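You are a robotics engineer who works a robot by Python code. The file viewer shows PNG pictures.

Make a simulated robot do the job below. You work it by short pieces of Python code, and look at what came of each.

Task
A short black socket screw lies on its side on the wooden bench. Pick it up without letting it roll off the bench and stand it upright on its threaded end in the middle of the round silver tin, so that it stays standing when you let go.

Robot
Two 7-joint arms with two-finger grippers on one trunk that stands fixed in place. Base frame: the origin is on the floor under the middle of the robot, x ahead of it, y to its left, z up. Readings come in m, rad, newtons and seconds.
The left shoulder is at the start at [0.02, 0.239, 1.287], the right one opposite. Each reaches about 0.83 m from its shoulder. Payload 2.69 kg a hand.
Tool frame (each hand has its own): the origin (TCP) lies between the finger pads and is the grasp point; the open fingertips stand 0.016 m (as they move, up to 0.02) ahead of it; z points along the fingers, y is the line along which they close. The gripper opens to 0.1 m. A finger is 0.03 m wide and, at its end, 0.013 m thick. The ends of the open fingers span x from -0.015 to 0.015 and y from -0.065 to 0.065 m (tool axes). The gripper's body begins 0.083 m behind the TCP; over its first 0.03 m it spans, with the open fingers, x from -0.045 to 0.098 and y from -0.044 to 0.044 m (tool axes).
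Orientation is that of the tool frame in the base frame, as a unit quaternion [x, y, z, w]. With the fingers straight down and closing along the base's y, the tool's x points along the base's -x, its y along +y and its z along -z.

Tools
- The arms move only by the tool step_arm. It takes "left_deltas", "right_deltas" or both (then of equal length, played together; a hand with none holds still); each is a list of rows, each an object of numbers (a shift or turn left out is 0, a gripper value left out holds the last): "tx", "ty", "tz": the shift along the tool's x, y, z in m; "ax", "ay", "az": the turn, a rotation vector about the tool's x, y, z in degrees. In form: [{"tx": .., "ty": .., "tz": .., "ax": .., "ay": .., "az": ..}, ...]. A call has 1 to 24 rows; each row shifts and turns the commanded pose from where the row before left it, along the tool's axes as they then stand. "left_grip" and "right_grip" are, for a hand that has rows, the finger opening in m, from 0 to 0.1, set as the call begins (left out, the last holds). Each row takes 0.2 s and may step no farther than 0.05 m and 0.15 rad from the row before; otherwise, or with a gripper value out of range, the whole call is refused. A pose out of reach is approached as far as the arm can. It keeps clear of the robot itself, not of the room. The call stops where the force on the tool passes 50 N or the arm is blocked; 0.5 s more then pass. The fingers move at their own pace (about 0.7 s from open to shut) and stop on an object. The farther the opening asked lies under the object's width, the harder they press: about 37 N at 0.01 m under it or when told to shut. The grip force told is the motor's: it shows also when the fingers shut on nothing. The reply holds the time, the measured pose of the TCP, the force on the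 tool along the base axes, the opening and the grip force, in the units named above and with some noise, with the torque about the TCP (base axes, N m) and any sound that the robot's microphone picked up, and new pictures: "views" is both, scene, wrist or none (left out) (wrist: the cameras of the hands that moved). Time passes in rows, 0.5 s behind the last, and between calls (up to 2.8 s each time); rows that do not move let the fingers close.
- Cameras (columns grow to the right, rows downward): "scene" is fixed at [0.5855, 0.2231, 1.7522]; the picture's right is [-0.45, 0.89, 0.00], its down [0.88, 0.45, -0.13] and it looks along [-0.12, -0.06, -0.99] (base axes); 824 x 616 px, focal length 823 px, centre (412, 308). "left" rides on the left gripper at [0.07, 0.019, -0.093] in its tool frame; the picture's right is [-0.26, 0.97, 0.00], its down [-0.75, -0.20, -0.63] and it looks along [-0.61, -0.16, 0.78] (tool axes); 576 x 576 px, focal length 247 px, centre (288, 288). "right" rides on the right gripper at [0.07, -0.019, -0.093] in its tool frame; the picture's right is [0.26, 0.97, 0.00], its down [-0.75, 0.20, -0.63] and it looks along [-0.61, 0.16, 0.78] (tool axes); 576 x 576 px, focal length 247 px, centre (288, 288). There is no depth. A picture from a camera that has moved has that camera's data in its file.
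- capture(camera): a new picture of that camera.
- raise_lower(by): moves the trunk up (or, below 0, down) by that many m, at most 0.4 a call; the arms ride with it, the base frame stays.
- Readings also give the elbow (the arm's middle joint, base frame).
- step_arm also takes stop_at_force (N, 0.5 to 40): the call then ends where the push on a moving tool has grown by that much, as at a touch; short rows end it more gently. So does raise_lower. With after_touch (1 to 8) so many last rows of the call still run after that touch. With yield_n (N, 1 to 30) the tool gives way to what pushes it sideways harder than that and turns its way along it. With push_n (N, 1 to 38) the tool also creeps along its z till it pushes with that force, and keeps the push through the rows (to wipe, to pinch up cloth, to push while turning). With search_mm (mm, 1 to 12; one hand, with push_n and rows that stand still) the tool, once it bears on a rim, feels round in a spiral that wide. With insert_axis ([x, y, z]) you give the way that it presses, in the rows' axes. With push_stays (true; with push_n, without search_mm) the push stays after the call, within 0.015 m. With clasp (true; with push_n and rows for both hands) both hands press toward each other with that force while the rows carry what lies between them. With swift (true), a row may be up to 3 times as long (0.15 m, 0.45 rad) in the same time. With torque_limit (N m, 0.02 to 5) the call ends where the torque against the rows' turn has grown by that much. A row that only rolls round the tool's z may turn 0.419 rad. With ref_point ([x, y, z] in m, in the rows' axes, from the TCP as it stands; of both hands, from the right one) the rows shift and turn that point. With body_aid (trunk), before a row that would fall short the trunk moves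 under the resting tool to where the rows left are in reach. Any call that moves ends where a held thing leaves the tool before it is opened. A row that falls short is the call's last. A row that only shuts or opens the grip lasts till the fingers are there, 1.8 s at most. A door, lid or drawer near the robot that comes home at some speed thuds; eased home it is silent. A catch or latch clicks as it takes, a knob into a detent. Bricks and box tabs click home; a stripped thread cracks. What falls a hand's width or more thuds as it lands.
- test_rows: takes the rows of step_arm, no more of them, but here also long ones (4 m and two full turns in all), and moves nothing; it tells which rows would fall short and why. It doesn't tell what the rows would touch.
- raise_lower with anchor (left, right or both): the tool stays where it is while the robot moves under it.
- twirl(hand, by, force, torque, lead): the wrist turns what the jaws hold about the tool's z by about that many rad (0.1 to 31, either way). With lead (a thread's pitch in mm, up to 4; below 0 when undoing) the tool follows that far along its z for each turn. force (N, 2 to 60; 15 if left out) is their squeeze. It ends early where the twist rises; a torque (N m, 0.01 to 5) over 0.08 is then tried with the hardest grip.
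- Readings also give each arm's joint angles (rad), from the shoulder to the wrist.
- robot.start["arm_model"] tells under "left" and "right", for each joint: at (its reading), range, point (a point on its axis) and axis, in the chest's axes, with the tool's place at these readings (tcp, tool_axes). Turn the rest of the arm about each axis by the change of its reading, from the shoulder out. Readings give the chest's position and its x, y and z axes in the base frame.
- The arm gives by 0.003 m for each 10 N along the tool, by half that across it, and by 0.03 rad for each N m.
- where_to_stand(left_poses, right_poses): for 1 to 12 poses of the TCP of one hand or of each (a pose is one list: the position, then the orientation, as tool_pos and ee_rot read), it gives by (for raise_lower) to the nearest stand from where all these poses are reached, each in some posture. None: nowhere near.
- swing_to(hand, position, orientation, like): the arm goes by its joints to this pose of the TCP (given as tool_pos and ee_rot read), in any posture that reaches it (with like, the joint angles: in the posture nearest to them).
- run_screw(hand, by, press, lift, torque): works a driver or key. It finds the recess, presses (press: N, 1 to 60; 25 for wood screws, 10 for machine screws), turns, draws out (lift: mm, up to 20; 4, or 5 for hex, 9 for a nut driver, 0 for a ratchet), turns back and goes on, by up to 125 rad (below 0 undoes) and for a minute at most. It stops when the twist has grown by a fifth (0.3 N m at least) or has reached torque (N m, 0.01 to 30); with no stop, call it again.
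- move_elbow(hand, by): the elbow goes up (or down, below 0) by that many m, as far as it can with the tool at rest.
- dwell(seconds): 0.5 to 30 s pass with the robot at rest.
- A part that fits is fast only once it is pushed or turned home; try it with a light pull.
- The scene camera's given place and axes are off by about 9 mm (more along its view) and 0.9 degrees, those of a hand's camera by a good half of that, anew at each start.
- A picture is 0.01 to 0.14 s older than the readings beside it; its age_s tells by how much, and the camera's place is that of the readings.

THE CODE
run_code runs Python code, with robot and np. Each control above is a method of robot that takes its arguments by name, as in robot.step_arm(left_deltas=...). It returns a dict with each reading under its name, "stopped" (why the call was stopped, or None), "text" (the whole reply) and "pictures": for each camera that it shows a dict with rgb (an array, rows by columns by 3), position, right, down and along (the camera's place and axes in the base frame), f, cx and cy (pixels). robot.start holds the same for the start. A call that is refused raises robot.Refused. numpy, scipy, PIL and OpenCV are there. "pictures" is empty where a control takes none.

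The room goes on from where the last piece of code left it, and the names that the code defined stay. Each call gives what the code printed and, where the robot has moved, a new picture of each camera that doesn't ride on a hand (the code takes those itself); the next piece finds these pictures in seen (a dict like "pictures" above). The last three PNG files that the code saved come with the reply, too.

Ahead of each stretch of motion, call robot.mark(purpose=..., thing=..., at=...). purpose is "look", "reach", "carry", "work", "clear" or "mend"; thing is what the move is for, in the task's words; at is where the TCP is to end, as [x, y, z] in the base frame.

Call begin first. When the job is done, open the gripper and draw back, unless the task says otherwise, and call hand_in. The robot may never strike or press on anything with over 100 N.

Request:
begin()

```text
The code runs in /workdir/runs/start0.
clock: 0.0
left_tool_pos: [0.4395, 0.3976, 1.1888]
left_ee_rot: [0.0, 1.0, -0.001, 0.0]
left_force: [-0.4, 0.1, 0.3]
left_wrist_torque: [-0.01, -0.01, -0.01]
left_width: 0.1001
left_finger_force: 0.1
left_joint angles: [2.709, 0.209, -0.311, 1.756, -0.054, -0.897, -0.335]
left_elbow: [0.177, 0.3145, 1.5638]
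right_tool_pos: [0.3637, 0.0162, 1.1186]
right_ee_rot: [-0.001, 1.0, 0.0, -0.001]
right_force: [-0.8, 0.0, -0.3]
right_wrist_torque: [0.01, 0.01, 0.01]
right_width: 0.1
right_finger_force: 0.0
right_joint angles: [2.082, 0.154, 1.189, 1.883, 1.981, 1.168, -1.593]
right_elbow: [0.3104, -0.2607, 1.4355]
trunk travel left (down, up): [-0.513, 0.177]
chest position: [0.0217, -0.0002, 1.2859]
chest axes: [[0.9999, -0.0001, -0.0173], [0.0001, 1.0, 0.0], [0.0173, 0.0, 0.9999]]
at 0 s; pictures: scene
```

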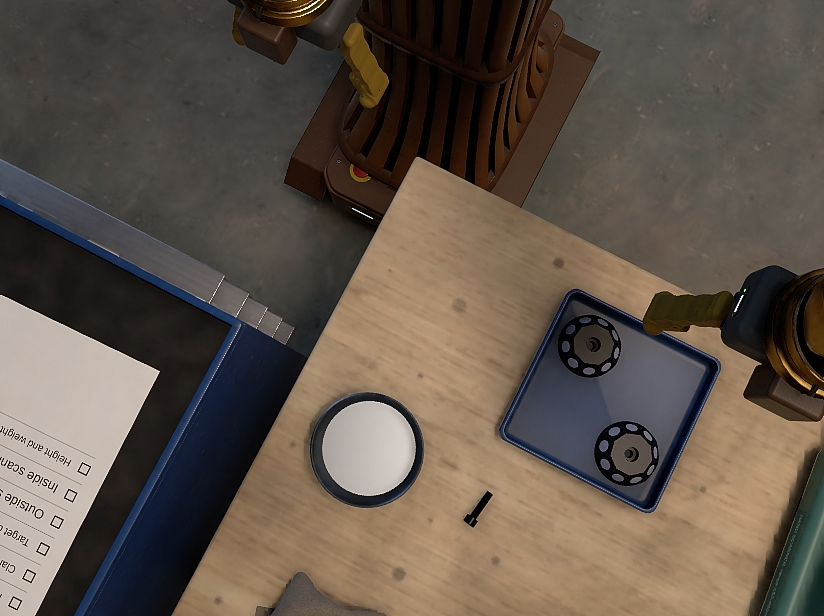

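```python
from PIL import Image
import json
print(robot.start.keys())
P={}
for c in ['scene','left','right']:
    r=robot.capture(camera=c)
    p=r['pictures'][c]; P[c]=p
    print(c,{k:v for k,v in p.items() if k!='rgb'})
    Image.fromarray(p['rgb']).save(f'{c}.png')
im=Image.fromarray(P['scene']['rgb']).crop((290,370,530,560)).resize((1200,950),Image.BICUBIC); im.save('scene.png')
print(robot.start['arm_model'])
```

```text
dict_keys(['stopped', 'text', 'clock', 'left_tool_pos', 'left_ee_rot', 'left_force', 'left_wrist_torque', 'left_width', 'left_finger_force', 'left_joint angles', 'left_elbow', 'right_tool_pos', 'right_ee_rot', 'right_force', 'right_wrist_torque', 'right_width', 'right_finger_force', 'right_joint angles', 'right_elbow', 'trunk travel left (down, up)', 'chest position', 'chest axes', 'pictures', 'arm_model'])
scene {'position': array([0.5855, 0.2231, 1.7522]), 'right': array([-0.4526,  0.8917,  0.    ]), 'down': array([ 0.8838,  0.4486, -0.1332]), 'along': array([-0.1188, -0.0603, -0.9911]), 'f': 822.8, 'cx': 412.0, 'cy': 308.0, 'age_s': 0.039}
left {'position': array([0.3711, 0.4156, 1.2799]), 'right': array([ 0.2587,  0.9659, -0.0027]), 'down': array([ 0.7516, -0.1995,  0.6288]), 'along': array([ 0.6068, -0.1647, -0.7776]), 'f': 247.3, 'cx': 288.0, 'cy': 288.0, 'age_s': 0.029}
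right {'position': array([ 0.2932, -0.0022,  1.2104]), 'right': array([-0.259 ,  0.9659, -0.001 ]), 'down': array([0.7517, 0.2022, 0.6278]), 'along': array([ 0.6065,  0.1618, -0.7784]), 'f': 247.3, 'cx': 288.0, 'cy': 288.0, 'age_s': 0.04}
{'left': {'at': [2.70893, 0.20857, -0.31015, 1.7551, -0.05411, -0.8978, -0.33563], 'range': [[-1.15192, 2.96706], [-0.40143, 2.56563], [-2.56563, 2.56563], [0.03491, 2.51327], [-2.86234, 2.86234], [-2.00713, 2.00713], [-3.00197, 3.00197]], 'point': [[-0.0023, 0.1697, 0.0004], [-0.0023, 0.2388, 0.0004], [0.0359, 0.2588, 0.087], [0.15, 0.3144, 0.2759], [0.2384, 0.3463, 0.2426], [0.392, 0.3981, 0.1214], [0.3939, 0.3979, 0.0664]], 'axis': [[0.0, -1.0, 0.0], [-0.915, 0.0, 0.4035], [-0.3948, -0.2071, -0.8951], [-0.3588, 0.9316, -0.0572], [-0.7591, -0.2556, 0.5987], [0.329, -0.9442, 0.014], [-0.0339, 0.003, 0.9994]], 'slides': [False, False, False, False, False, False, False], 'tcp': [0.399, 0.3974, -0.0835], 'tool_axes': [[-0.9994, 0.0, -0.0339], [0.0001, 1.0, -0.003], [0.0339, -0.003, -0.9994]]}, 'right': {'at': [2.08148, 0.15307, 1.18805, 1.88391, 1.98025, 1.16763, -1.59296], 'range': [[-1.15192, 2.96706], [-0.40143, 2.56563], [-2.56563, 2.56563], [0.03491, 2.51327], [-2.86234, 2.86234], [-2.00713, 2.00713], [-3.00197, 3.00197]], 'point': [[-0.0023, -0.1698, 0.0004], [-0.0023, -0.2389, 0.0004], [0.0803, -0.2536, 0.0486], [0.2822, -0.2609, 0.1535], [0.3121, -0.1693, 0.1278], [0.3186, 0.0167, 0.0484], [0.3204, 0.0167, -0.0066]], 'axis': [[0.0, -1.0, 0.0], [0.5038, 0.0, -0.8638], [0.8537, -0.1525, 0.4979], [-0.4181, 0.3691, 0.83], [0.0323, 0.9192, -0.3925], [-0.9992, 0.0209, -0.0331], [0.0331, -0.0011, -0.9995]], 'slides': [False, False, False, False, False, False, False], 'tcp': [0.3254, 0.0165, -0.1565], 'tool_axes': [[-0.9995, -0.0012, -0.0331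], [-0.0011, 1.0, -0.0011], [0.0331, -0.0011, -0.9995]]}}
at 0 s; pictures: left.png, right.png, scene.png
```

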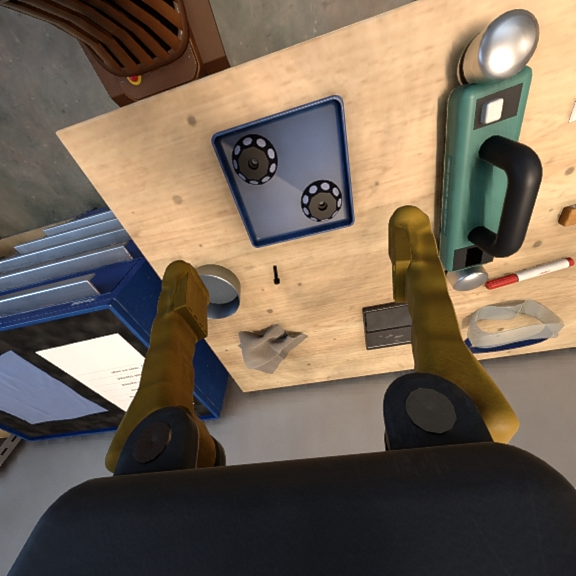

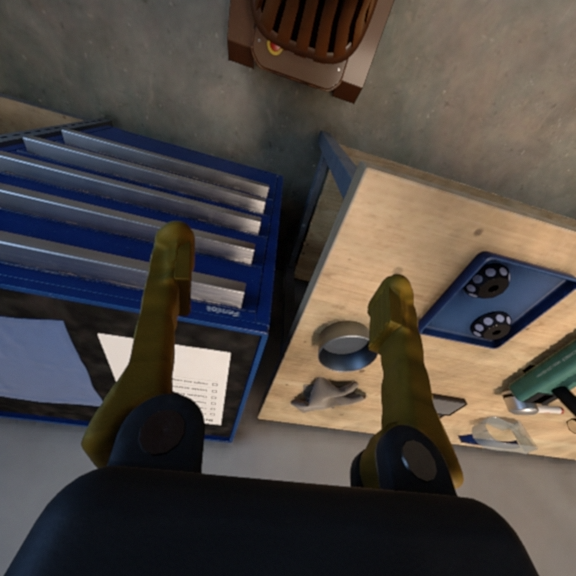

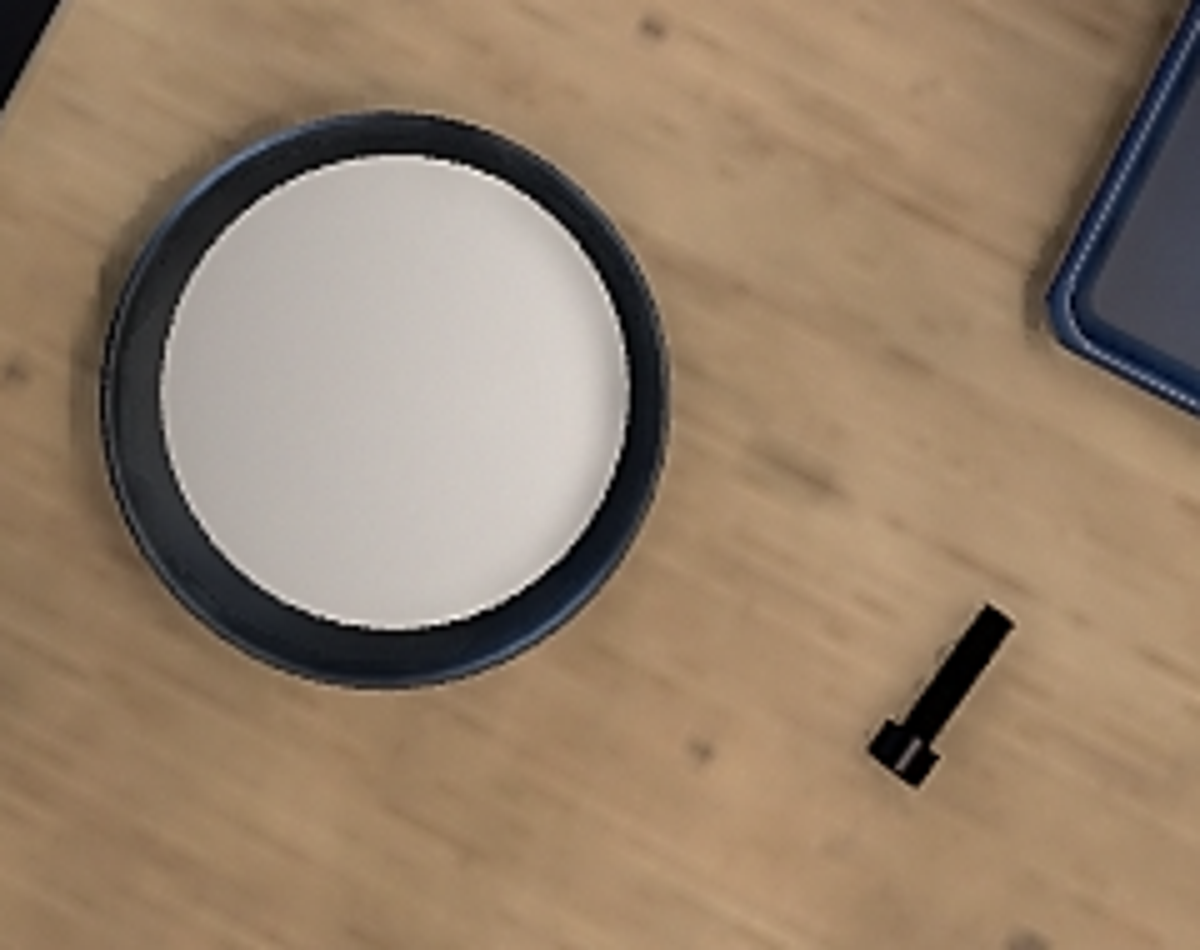

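```python
def crop(p,box,s,name):
    im=Image.fromarray(p['rgb']).crop(box); im=im.resize((im.width*s,im.height*s),Image.BICUBIC); im.save(name)
crop(P['left'],(180,230,320,350),8,'a.png')
crop(P['right'],(290,290,430,410),8,'b.png')
def ray(p,u,v):
    d=p['along']+p['right']*(u-p['cx'])/p['f']+p['down']*(v-p['cy'])/p['f']
    return np.array(p['position']),d/np.linalg.norm(d)
def tri(rs):
    A=np.zeros((3,3));b=np.zeros(3)
    for o,d in rs:
        M=np.eye(3)-np.outer(d,d);A+=M;b+=M@o
    x=np.linalg.solve(A,b)
    return x,[np.linalg.norm(np.cross(x-o,d)) for o,d in rs]
def onz(p,u,v,z):
    o,d=ray(p,u,v);return o+d*(z-o[2])/d[2]
def proj(p,x):
    v=np.array(x)-p['position'];z=v@p['along']
    return np.array([p['cx']+p['f']*(v@p['right'])/z,p['cy']+p['f']*(v@p['down'])/z])
S,L,R=P['scene'],P['left'],P['right']
print('corner',tri([ray(S,417,157),ray(L,56,132),ray(R,365,166)]))
print('knot',tri([ray(S,558,263),ray(L,191.5,121),ray(R,478,232)]))
print('screw',tri([ray(S,478,510),ray(L,276,275)]))
print('knot2',tri([ray(S,459,305),ray(L,162,198),ray(R,398,271)]))
```

```text
corner (array([0.33565942, 0.10286345, 0.89483478]), [np.float64(0.0022266846501204887), np.float64(0.001881774684437586), np.float64(0.0024612381689400713)])
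knot (array([0.37162233, 0.28667723, 0.90053808]), [np.float64(0.00032420531075974697), np.float64(0.0011302618765349855), np.float64(0.0014093606800149089)])
screw (array([0.63592916, 0.32236345, 0.89526258]), [np.float64(0.0026615297367604384), np.float64(0.0026615297367603152)])
knot2 (array([0.45238915, 0.20797345, 0.91235326]), [np.float64(0.00959782709777394), np.float64(0.009561861079746005), np.float64(0.0007285798674129409)])
at 0 s; pictures: a.png, b.png
```

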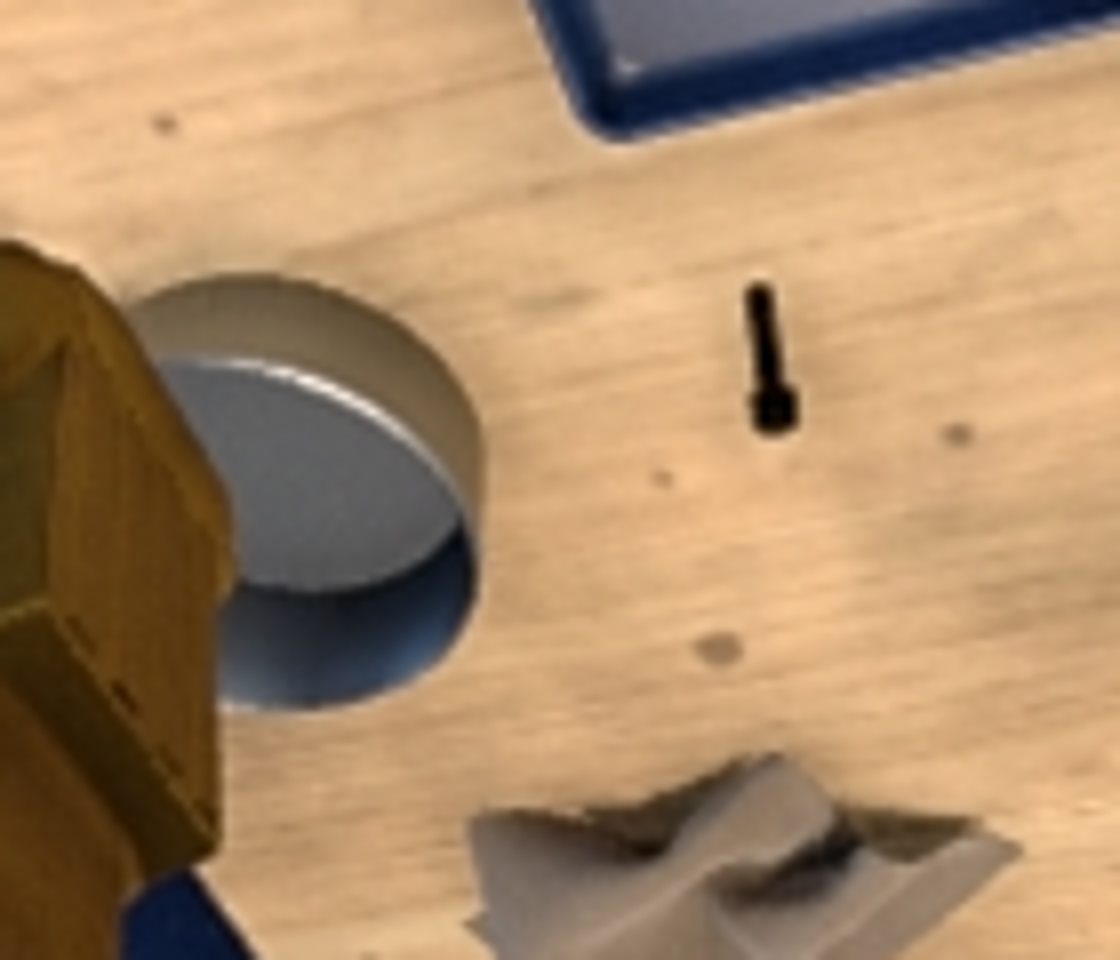

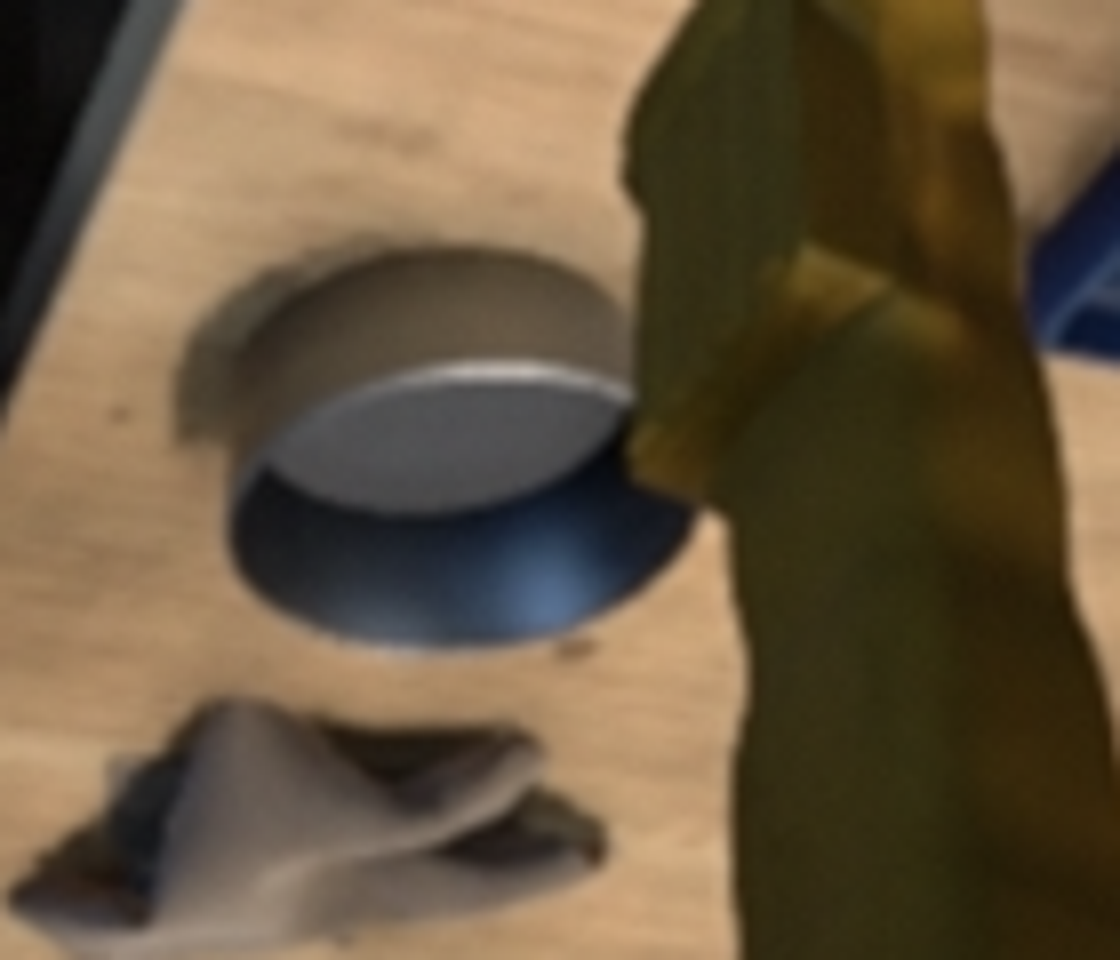

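```python
from scipy.optimize import least_squares
zb=0.897
sc=lambda x,y:(290+x/5-0.5,370+y/5-0.5)
tip=onz(S,*sc(1001,614),zb+0.004); hd=onz(S,*sc(892,768),zb+0.0065)
print(tip,hd,np.linalg.norm(tip-hd),np.degrees(np.arctan2(*(hd-tip)[[1,0]])))
print('shank',np.linalg.norm(onz(S,*sc(987,603),zb)-onz(S,*sc(1016,625),zb)),'head',np.linalg.norm(onz(S,*sc(866,749),zb)-onz(S,*sc(917,788),zb)))
# tin
lc=lambda x,y:(180+x/8-.5,230+y/8-.5); rc=lambda x,y:(290+x/8-.5,290+y/8-.5)
rim=[(S,sc(*q)) for q in [(99,400),(385,110),(671,400),(385,691),(183,196),(588,197),(587,605),(183,605)]]+[(L,lc(*q)) for q in [(230,360),(330,387),(420,452),(477,560),(440,660),(310,708),(230,702)]]+[(R,rc(*q)) for q in [(230,525),(300,420),(400,380),(500,368),(600,385),(690,525),(600,615),(430,652),(300,615)]]
flo=[(S,sc(*q)) for q in [(161,392),(396,154),(631,392),(396,630)]]+[(L,lc(*q)) for q in [(250,588),(320,594),(400,574),(455,525)]]+[(R,rc(*q)) for q in [(275,470),(340,505),(420,517),(520,497),(600,445)]]
def fit(pts,z0):
    def res(x): return [np.linalg.norm(onz(p,*uv,x[2])[:2]-x[:2])-x[3] for p,uv in pts]
    r=least_squares(res,[0.62,0.19,z0,0.05]);return r.x,np.round(r.fun*1000,1)
print(fit(rim,0.93));print(fit(flo,0.9))
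for nm,uv in dict(tray1=(500,436),tray2=(652,514),tray3=(722,362),tray4=(573,288),cloth=(302,572),cloth2=(385,613)).items(): print(nm,onz(S,*uv,0.915))
```

```text
[0.61586733 0.32680867 0.901     ] [0.65291956 0.32034889 0.9035    ] 0.03769412087671194 -9.889689535507078
shank 0.00731230842728767 head 0.01283289770470434
(array([0.62972395, 0.19843532, 0.93493142, 0.05364954]), array([ 5. ,  1.3, -0.2,  3.8,  3.5, -0.7,  1.7,  4.8,  3.2,  1.8, -1.1,
       -2.9, -3.4, -3.5, -2.9, -2.1, -1.5, -2.2, -2. , -1.8,  0.2,  1.9,
        0.6, -3.5]))
(array([0.62829874, 0.1980043 , 0.90109708, 0.04642758]), array([ 4. , -0.9, -0.8,  4. , -1. , -2.5, -3.4, -3. , -1.1, -0.2,  1.5,
        1.9,  1.4]))
tray1 [0.56091171 0.30985986 0.915     ]
tray2 [0.56135502 0.47816323 0.915     ]
tray3 [0.39180893 0.47857041 0.915     ]
tray4 [0.39155738 0.31062643 0.915     ]
cloth [0.76793148 0.19429111 0.915     ]
cloth2 [0.7654671  0.28483828 0.915     ]
at 0 s; pictures: none, as the robot has not moved
```

```python
from scipy.spatial.transform import Rotation as Rot, Slerp
R0=Rot.from_quat([0,1,0,0])
def ori(yaw,pitch,flip=False):
    # pitch>0: fingers point forward (along yaw direction) and down
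    r=Rot.from_euler('z',yaw,degrees=True)*Rot.from_euler('y',-pitch,degrees=True)*R0
    if flip: r=r*Rot.from_euler('z',180,degrees=True)
    return r
def pose(p,r): return [float(x) for x in list(p)+list(r.as_quat())]
for pit in [-45,-30,-20,-10,0,5,10,15,20,30]:
    for fl in [False,True]:
        r=robot.where_to_stand(left_poses=[pose([0.649,0.321,0.915],ori(-10,pit,fl))])
        print(pit,fl,r['text'][:200])
```

```text
-45 False by: None
-45 True by: None
-30 False by: None
-30 True by: None
-20 False by: None
-20 True by: None
-10 False by: None
-10 True by: None
0 False by: None
0 True by: None
5 False by: None
5 True by: None
10 False by: None
10 True by: None
15 False by: -0.1
15 True by: -0.1
20 False by: -0.1
20 True by: -0.1
30 False by: -0.2
30 True by: -0.2
at 0 s; pictures: scene
```

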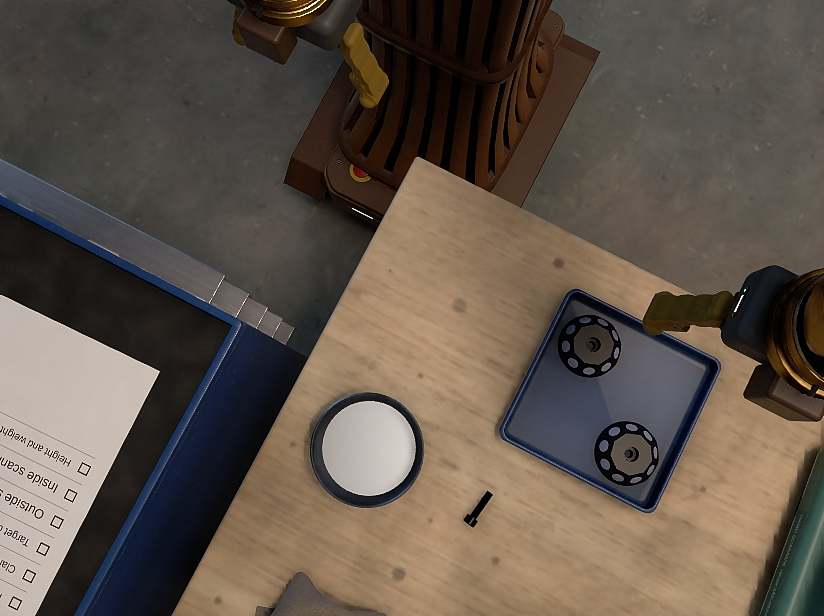

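```python
crop(S,(630,270,760,360),8,'a.png')
crop(S,(320,10,410,120),8,'b.png')
crop(L,(130,190,470,400),4,'c.png')
AM=robot.start['arm_model']
chest_p=np.array(robot.start['chest position']); chest_R=np.array(robot.start['chest axes']).T
def fk(q,hand='left',dz=0):
    m=AM[hand]; Rm=np.eye(3); t=np.zeros(3); pts=[]
    for i in range(7):
        p=np.array(m['point'][i]); a=np.array(m['axis'][i]); a/=np.linalg.norm(a)
        pts.append(Rm@p+t)
        Ri=Rot.from_rotvec(a*(q[i]-m['at'][i])).as_matrix()
        t=Rm@(p-Ri@p)+t; Rm=Rm@Ri
    tcp=Rm@np.array(m['tcp'])+t; Rt=Rm@np.array(m['tool_axes']).T
    c=chest_p+[0,0,dz]
    return chest_R@tcp+c, Rot.from_matrix(chest_R@Rt), [chest_R@p+c for p in pts]
q0=np.array(robot.start['left_joint angles'])
p,r,pts=fk(q0);print(p,r.as_quat(),pts[3])
print('cabinet corner',tri([ray(S,240,322),ray(R,270,328)]))
print('tray rim',tri([ray(S,652,512),ray(L,354,222)]),tri([ray(S,501,436),ray(L,256,246)]))
```

```text
[0.41895667 0.39743845 1.19522881] [-7.35508433e-04  9.99964652e-01 -1.59205769e-03  8.22313334e-03] [0.1764477  0.31434323 1.55915759]
cabinet corner (array([0.5758799 , 0.03834145, 0.9578104 ]), [np.float64(0.006661870349361634), np.float64(0.006661870349361632)])
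tray rim (array([0.55862163, 0.47599141, 0.90905573]), [np.float64(0.00313671866494444), np.float64(0.003136718664944455)]) (array([0.55916347, 0.30982623, 0.90921372]), [np.float64(0.0018969014480509755), np.float64(0.0018969014480510317)])
at 0 s; pictures: a.png, b.png, c.png
```

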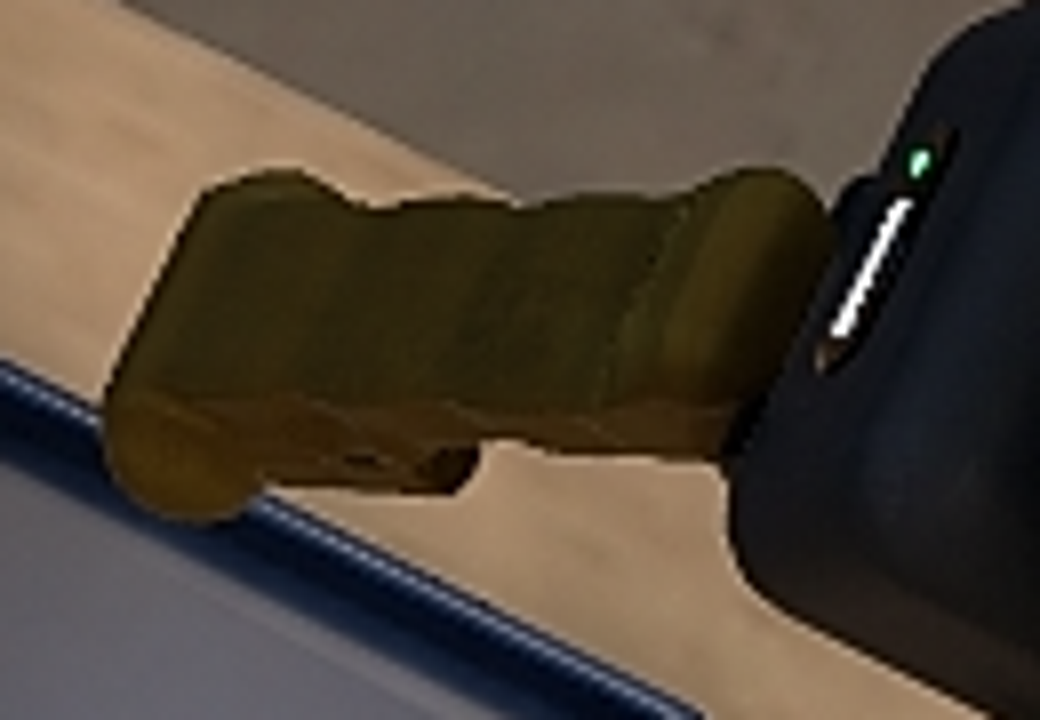

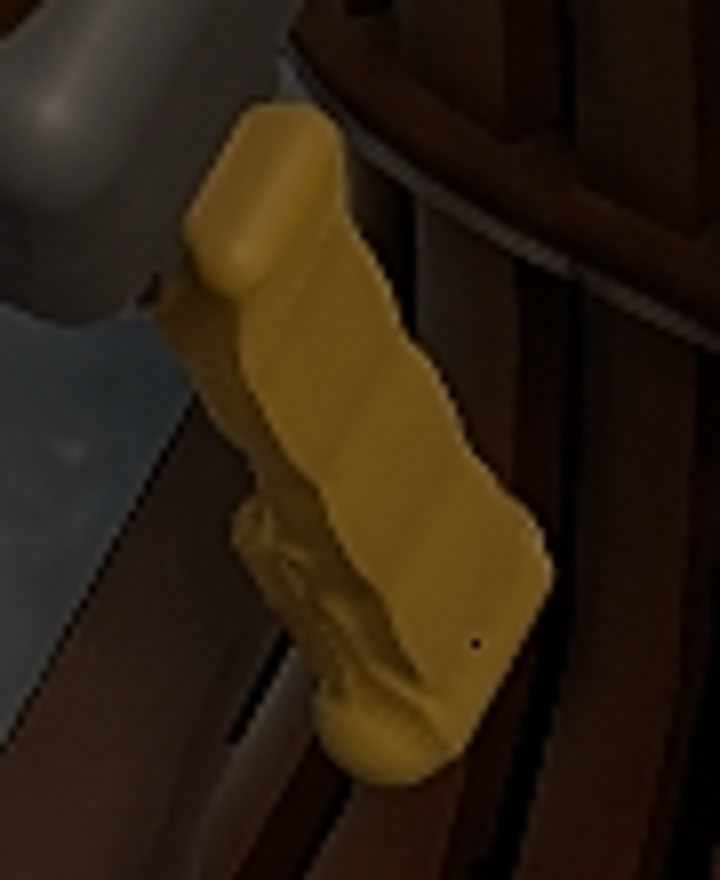

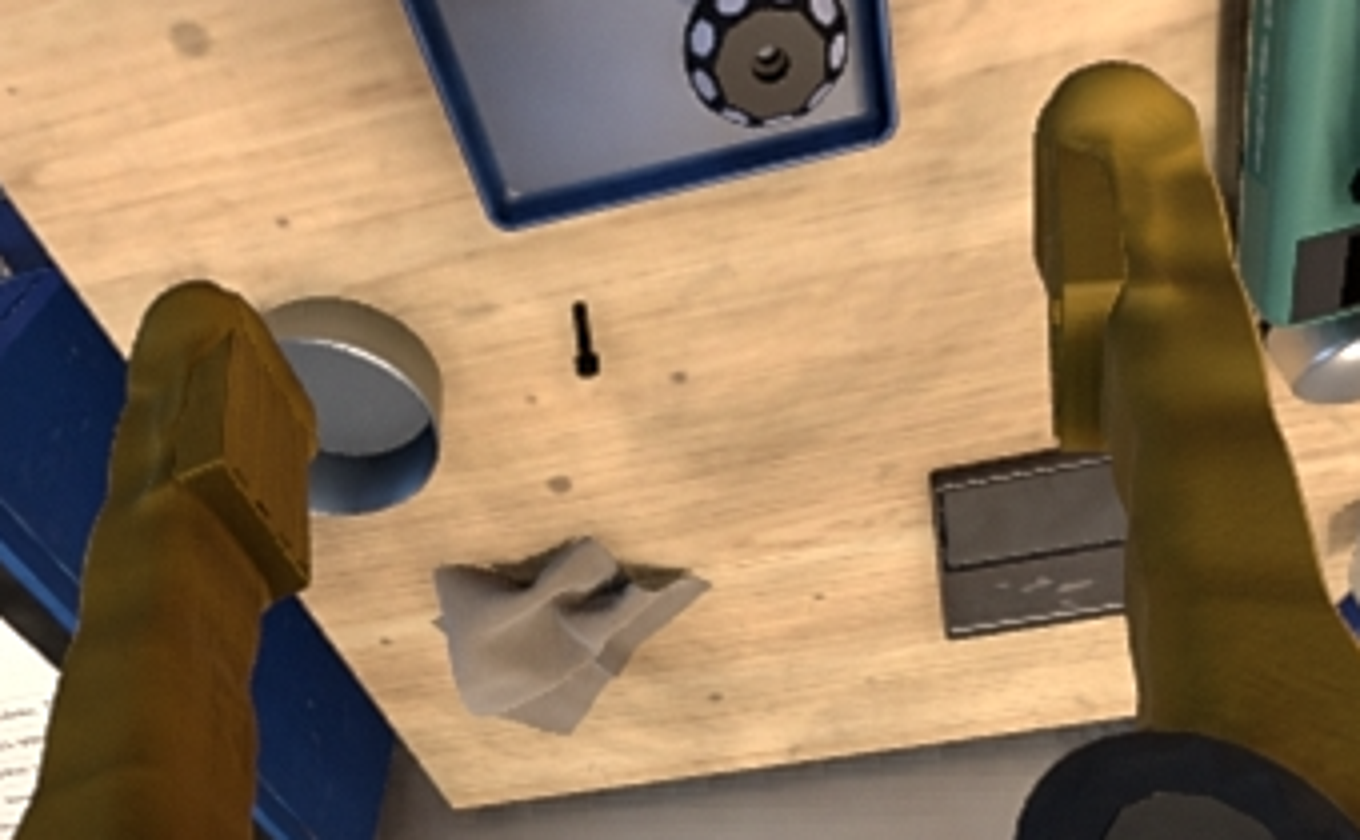

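```python
def T(r,h='left'): return np.array(r[h+'_tool_pos']),Rot.from_quat(r[h+'_ee_rot'])
p0,r0=T(robot.start)
def toolcam(p,pos,rot):
    q=dict(p); 
    q['position']=rot.inv().apply(p['position']-pos)
    for k in['right','down','along']: q[k]=rot.inv().apply(p[k])
    return q
LT=toolcam(L,p0,r0);print({k:v for k,v in LT.items() if k!='rgb'})
def ony(p,u,v,y):
    o,d=ray(p,u,v);return o+d*(y-o[1])/d[1]
cc=lambda x,y:(130+x/4-.5,190+y/4-.5)
for q in [(237,333),(223,462),(308,585),(315,440),(316,415),(250,305),(205,281)]: print(q,ony(LT,*cc(*q),-0.05).round(4))
ims=[robot.capture(camera='left')['pictures']['left']['rgb'].astype(float) for i in range(6)]
av=np.mean(ims,0)
g=(255*(av/255)**0.6).astype(np.uint8)
crop(dict(rgb=g),(150,250,230,350),10,'a.png')
crop(dict(rgb=g),(375,195,455,315),8,'b.png')
```

```text
{'position': array([ 0.0684    ,  0.01781776, -0.09113582]), 'right': array([-2.58700000e-01,  9.65903468e-01,  7.68196532e-04]), 'down': array([-0.7516    , -0.2007572 , -0.62839974]), 'along': array([-0.6068    , -0.16314447,  0.77792784]), 'f': 247.3, 'cx': 288.0, 'cy': 288.0, 'age_s': 0.029}
(237, 333) [ 0.0109 -0.05    0.0117]
(223, 462) [ 0.0038 -0.05   -0.005 ]
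(308, 585) [-0.0185 -0.05   -0.0056]
(315, 440) [-0.0098 -0.05    0.0137]
(316, 415) [-0.0082 -0.05    0.0173]
(250, 305) [ 0.0112 -0.05    0.0176]
(205, 281) [ 0.0188 -0.05    0.0119]
at 0 s; pictures: a.png, b.png
```

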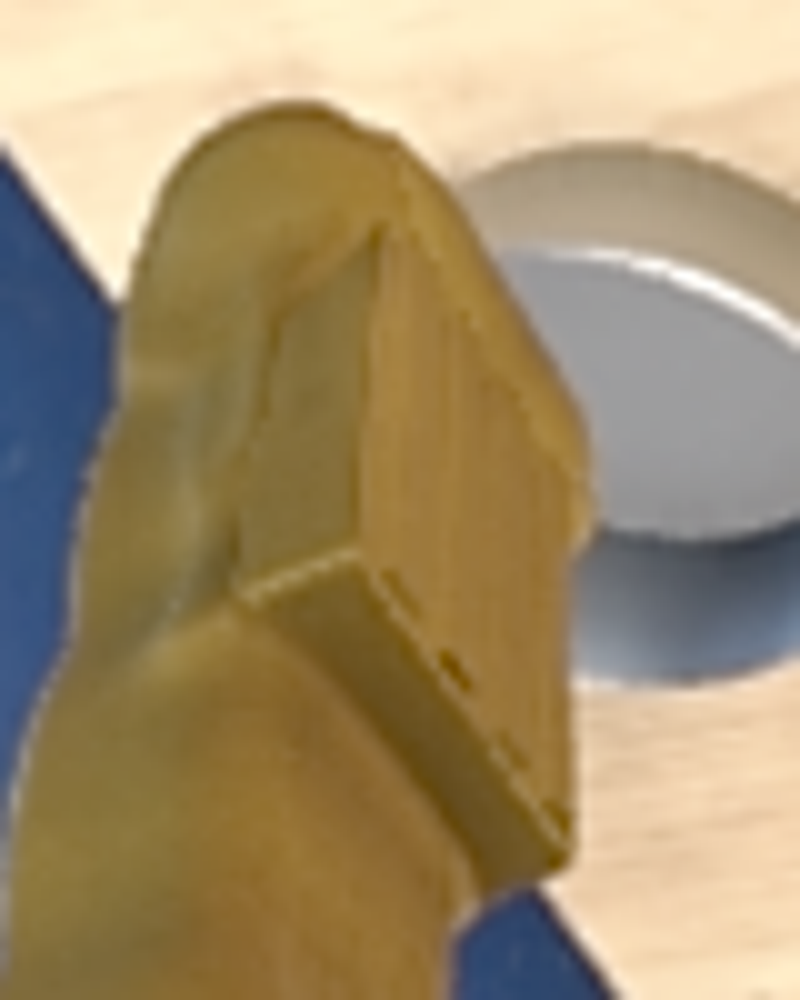

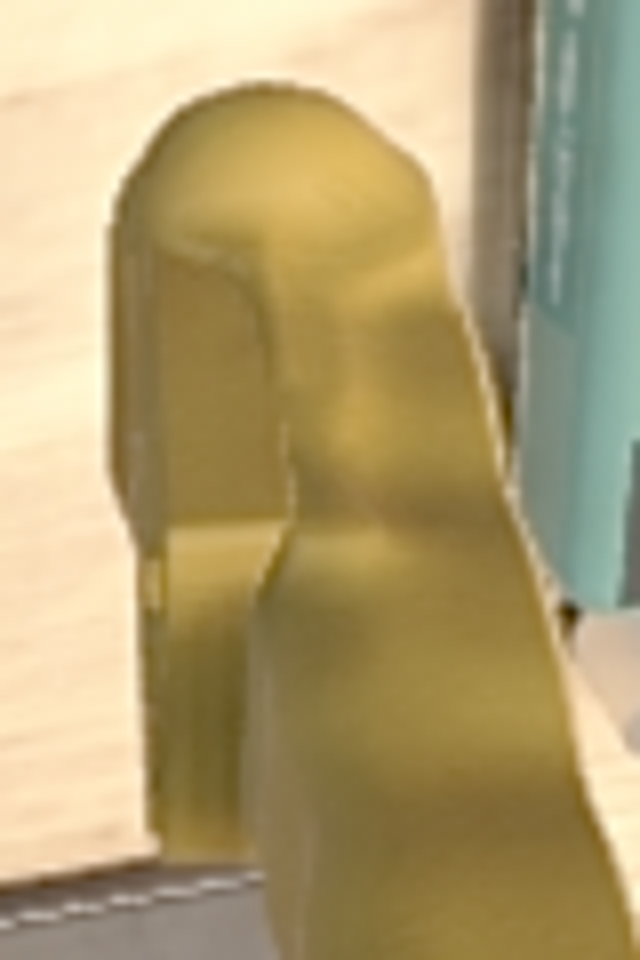

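```python
chest_p=np.array([0.0434,0,1.2859]); chest_R=Rot.from_euler('y',0.0339).as_matrix()
print(fk(q0)[0])
rng=np.array(AM['left']['range'])
def ik(p,r,q,dz):
    def res(x):
        pp,rr,_=fk(x,dz=dz)
        return np.r_[(pp-p)*1000,(rr*r.inv()).as_rotvec()*200,(x-q)*0.3]
    s=least_squares(res,np.clip(q,rng[:,0]+0.051,rng[:,1]-0.051),bounds=(rng[:,0]+0.05,rng[:,1]-0.05))
    return s.x,np.linalg.norm(s.fun[:6])
for yaw2 in [-10,30,60,90]:
    seq=[([0.649,0.321,0.92],ori(-10,18)),([0.46,0.21,0.92],ori(yaw2,18)),([0.46+.01*np.cos(np.radians(yaw2)),0.21+.01*np.sin(np.radians(yaw2)),0.92],ori(yaw2,-42)),([0.625,0.198,0.95],ori(0,43))]
    print('yaw2',yaw2,robot.where_to_stand(left_poses=[pose(*s) for s in seq])['text'])
    for dz in [-0.1,-0.15]:
        q=q0.copy(); pp,rr=p0+[0,0,dz],r0
        for p,r in seq:
            sl=Slerp([0,1],Rot.concatenate([rr,r]))
            for t in np.linspace(0,1,6)[1:]:
                q,e=ik(pp+(np.array(p)-pp)*t,sl(t),q,dz)
            pp,rr=np.array(p),r
            print('  ',dz,q.round(2),round(e,1),fk(q,dz=dz)[2][3].round(2))
```

```text
[0.43903746 0.39767832 1.18865264]
yaw2 -10 by: -0.2
   -0.1 [ 2.    0.21  0.02  1.11  0.03 -0.57 -0.39] 0.0 [0.34 0.3  1.29]
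   -0.1 [ 2.37  0.01  0.06  2.09  0.12  0.04 -0.26] 0.0 [0.29 0.24 1.39]
   -0.1 [ 1.85 -0.14 -0.07  0.96  0.04 -1.61 -0.11] 0.0 [0.36 0.2  1.24]
   -0.1 [ 2.21 -0.1   0.03  1.7   0.15  0.26 -0.05] 0.0 [0.32 0.2  1.35]
   -0.15 [ 2.1   0.2  -0.01  1.14  0.03 -0.64 -0.38] 0.0 [0.33 0.3  1.27]
   -0.15 [ 2.52 -0.    0.06  2.11  0.12 -0.08 -0.25] 0.0 [0.26 0.24 1.38]
   -0.15 [ 1.97 -0.14 -0.05  1.02  0.03 -1.66 -0.11] 0.0 [0.35 0.2  1.23]
   -0.15 [ 2.33 -0.11  0.03  1.73  0.16  0.17 -0.05] 0.0 [0.3  0.2  1.33]
yaw2 30 by: -0.2
   -0.1 [ 2.    0.21  0.02  1.11  0.03 -0.57 -0.39] 0.0 [0.34 0.3  1.29]
   -0.1 [ 2.38 -0.33 -0.03  2.04  0.51 -0.08  0.27] 0.0 [0.28 0.14 1.38]
   -0.1 [ 1.91  0.04 -0.09  1.1   0.36 -1.49  0.27] 0.0 [0.36 0.25 1.26]
   -0.1 [ 2.21 -0.09  0.03  1.7   0.18  0.26 -0.09] 0.0 [0.32 0.21 1.35]
   -0.15 [ 2.1   0.2  -0.01  1.14  0.03 -0.64 -0.38] 0.0 [0.33 0.3  1.27]
   -0.15 [ 2.52 -0.35 -0.04  2.06  0.47 -0.2   0.29] 0.0 [0.25 0.13 1.36]
   -0.15 [ 2.02  0.04 -0.09  1.16  0.35 -1.55  0.29] 0.0 [0.35 0.25 1.25]
   -0.15 [ 2.33 -0.1   0.03  1.73  0.18  0.17 -0.07] 0.0 [0.3  0.2  1.33]
yaw2 60 by: -0.2
   -0.1 [ 2.    0.21  0.02  1.11  0.03 -0.57 -0.39] 0.0 [0.34 0.3  1.29]
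   -0.1 [ 2.35 -0.35 -0.    1.93 -0.21 -0.3   1.51] 0.0 [0.28 0.13 1.37]
   -0.1 [ 1.98  0.52  0.39  1.39 -0.02 -1.12  0.88] 0.0 [0.32 0.39 1.27]
   -0.1 [ 2.2  -0.28 -0.14  1.7  -0.37  0.28  0.65] 0.0 [0.31 0.16 1.34]
   -0.15 [ 2.1   0.2  -0.01  1.14  0.03 -0.64 -0.38] 0.0 [0.33 0.3  1.27]
   -0.15 [ 2.49 -0.35  0.    1.95 -0.08 -0.4   1.36] 0.0 [0.25 0.13 1.36]
   -0.15 [ 2.13  0.46  0.27  1.44  0.09 -1.18  0.85] 0.0 [0.31 0.38 1.26]
   -0.15 [ 2.33 -0.2  -0.06  1.73 -0.35  0.18  0.55] 0.0 [0.29 0.18 1.33]
yaw2 90 by: -0.1
   -0.1 [ 2.    0.21  0.02  1.11  0.03 -0.57 -0.39] 0.0 [0.34 0.3  1.29]
   -0.1 [ 2.29 -0.35 -0.02  1.79 -0.12 -0.54  1.92] 0.0 [0.29 0.13 1.36]
   -0.1 [ 2.09  0.76  0.4   1.72 -0.05 -0.66  1.24] 0.0 [0.27 0.45 1.28]
   -0.1 [ 2.19 -0.32 -0.19  1.7  -0.49  0.3   0.81] 0.0 [0.31 0.14 1.34]
   -0.15 [ 2.1   0.2  -0.01  1.14  0.03 -0.64 -0.38] 0.0 [0.33 0.3  1.27]
   -0.15 [ 2.43 -0.35 -0.01  1.81 -0.06 -0.64  1.84] 0.0 [0.27 0.13 1.34]
   -0.15 [ 2.27  0.71  0.29  1.77  0.04 -0.72  1.23] 0.0 [0.25 0.44 1.27]
   -0.15 [ 2.33 -0.24 -0.1   1.73 -0.53  0.2   0.76] 0.0 [0.29 0.16 1.33]
at 0 s; pictures: scene
```

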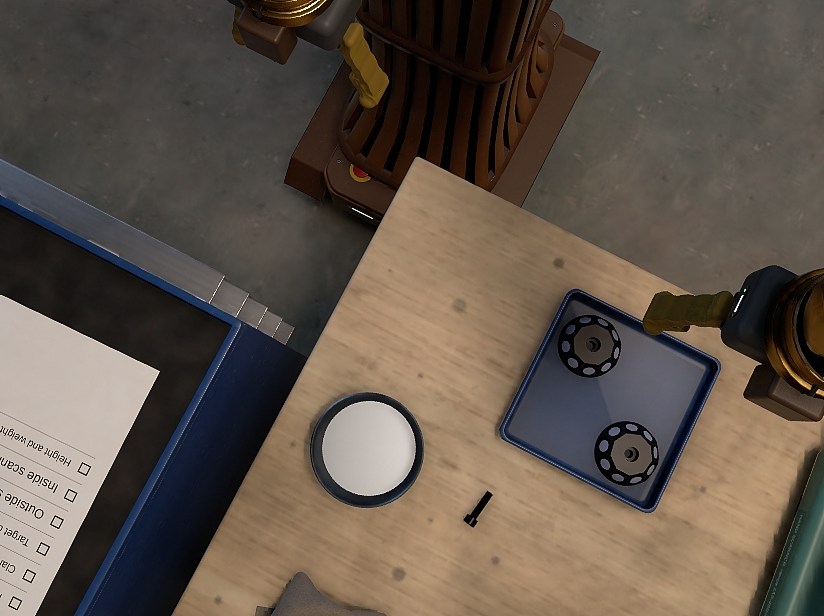

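```python
def rows_between(p,r,wps,step=0.035,astep=0.11):
    rows=[];p=np.array(p,float)
    for P1,R1 in wps:
        P1=np.array(P1,float)
        n=max(1,int(np.ceil(max(np.linalg.norm(P1-p)/step,(r.inv()*R1).magnitude()/astep))))
        sl=Slerp([0,1],Rot.concatenate([r,R1])); ps=p.copy()
        for i in range(1,n+1):
            pn=ps+(P1-ps)*i/n; rn=sl(i/n)
            t=r.inv().apply(pn-p); a=(r.inv()*rn).as_rotvec(degrees=True)
            rows.append(dict(zip(['tx','ty','tz','ax','ay','az'],map(float,np.r_[t,a]))))
            p,r=pn,rn
    return rows
def ypr(r):
    e=(r*R0.inv()).as_euler('ZYX',degrees=True);return np.array([e[0],-e[1],e[2]]).round(2)
def show(r):
    p,q=T(r);print('t',r['clock'],'pos',p,'ypr',ypr(q),'F',r['left_force'],'w',r['left_width'],'gf',r['left_finger_force'],'stop',r['stopped'],'q',r['left_joint angles'])
hover=np.array([0.630,0.3245,0.975])
robot.mark(purpose='reach',thing='black socket screw',at=hover.tolist())
cur=robot.raise_lower(by=-0.12);print(cur['text'])
rows=rows_between(*T(cur),[(hover,ori(-10,15))])
print(robot.test_rows(left_deltas=rows)['text'])
```

```text
clock: 2.0
left_tool_pos: [0.438, 0.396, 1.0687]
left_ee_rot: [0.0, 1.0, -0.001, -0.001]
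left_force: [-0.7, -1.2, -0.3]
left_wrist_torque: [0.03, -0.01, -0.01]
left_width: 0.1001
left_finger_force: 0.1
left_joint angles: [2.707, 0.209, -0.307, 1.749, -0.054, -0.902, -0.332]
left_elbow: [0.1778, 0.3135, 1.4394]
right_tool_pos: [0.3643, 0.015, 0.9988]
right_ee_rot: [-0.001, 1.0, 0.0, -0.001]
right_force: [-0.6, 0.3, -0.1]
right_wrist_torque: [0.0, -0.01, 0.0]
right_width: 0.1
right_finger_force: 0.1
right_joint angles: [2.08, 0.157, 1.189, 1.881, 1.983, 1.171, -1.6]
right_elbow: [0.3086, -0.2605, 1.3163]
trunk travel left (down, up): [-0.393, 0.297]
chest position: [0.0194, -0.0013, 1.1646]
chest axes: [[0.9999, -0.0001, -0.0172], [0.0, 1.0, 0.0], [0.0172, 0.0, 0.9999]]
every row is in reach
at 2 s; pictures: scene
```

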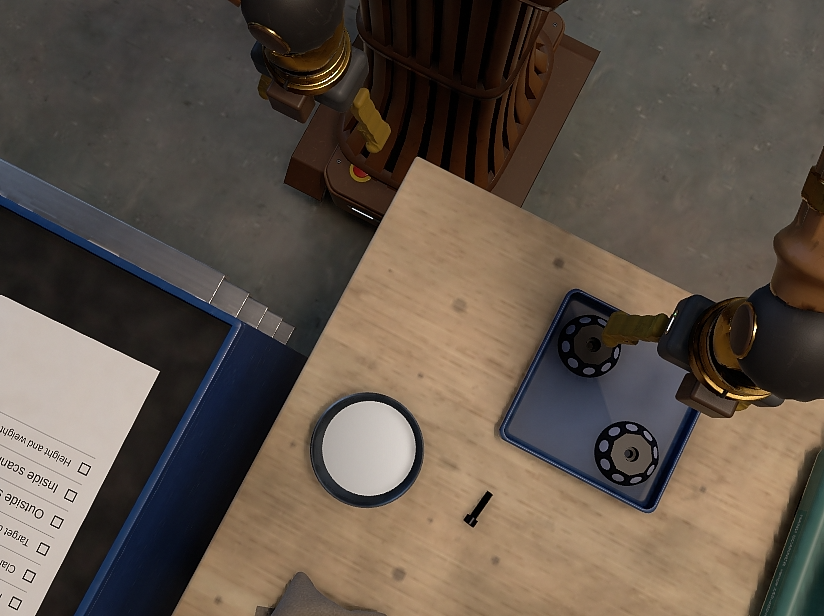

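```python
def cap(c,n=4):
    ps=[robot.capture(camera=c)['pictures'][c] for i in range(n)]
    q=dict(ps[-1]); q['rgb']=np.mean([p['rgb'].astype(float) for p in ps],0).round().astype(np.uint8)
    for k in['position','right','down','along']: q[k]=np.mean([p[k] for p in ps],0)
    return q
L1=cap('left');R1=cap('right');S1=cap('scene'); cur1=cur
Image.fromarray(L1['rgb']).save('a.png');Image.fromarray(R1['rgb']).save('b.png')
cur=robot.step_arm(left_deltas=rows,left_grip=0.032);show(cur)
L2=cap('left');cur2=cur
crop(L2,(0,0,576,576),2,'c.png')
```

```text
t 4.8 pos [0.6316 0.325  0.9745] ypr [-10.01  14.91  -0.43] F [-1.0, -0.6, -0.9] w 0.0322 gf 0.0 stop None q [2.18, 0.195, -0.024, 1.187, 0.01, -0.723, -0.368]
at 5 s; pictures: scene, a.png, b.png, c.png
```

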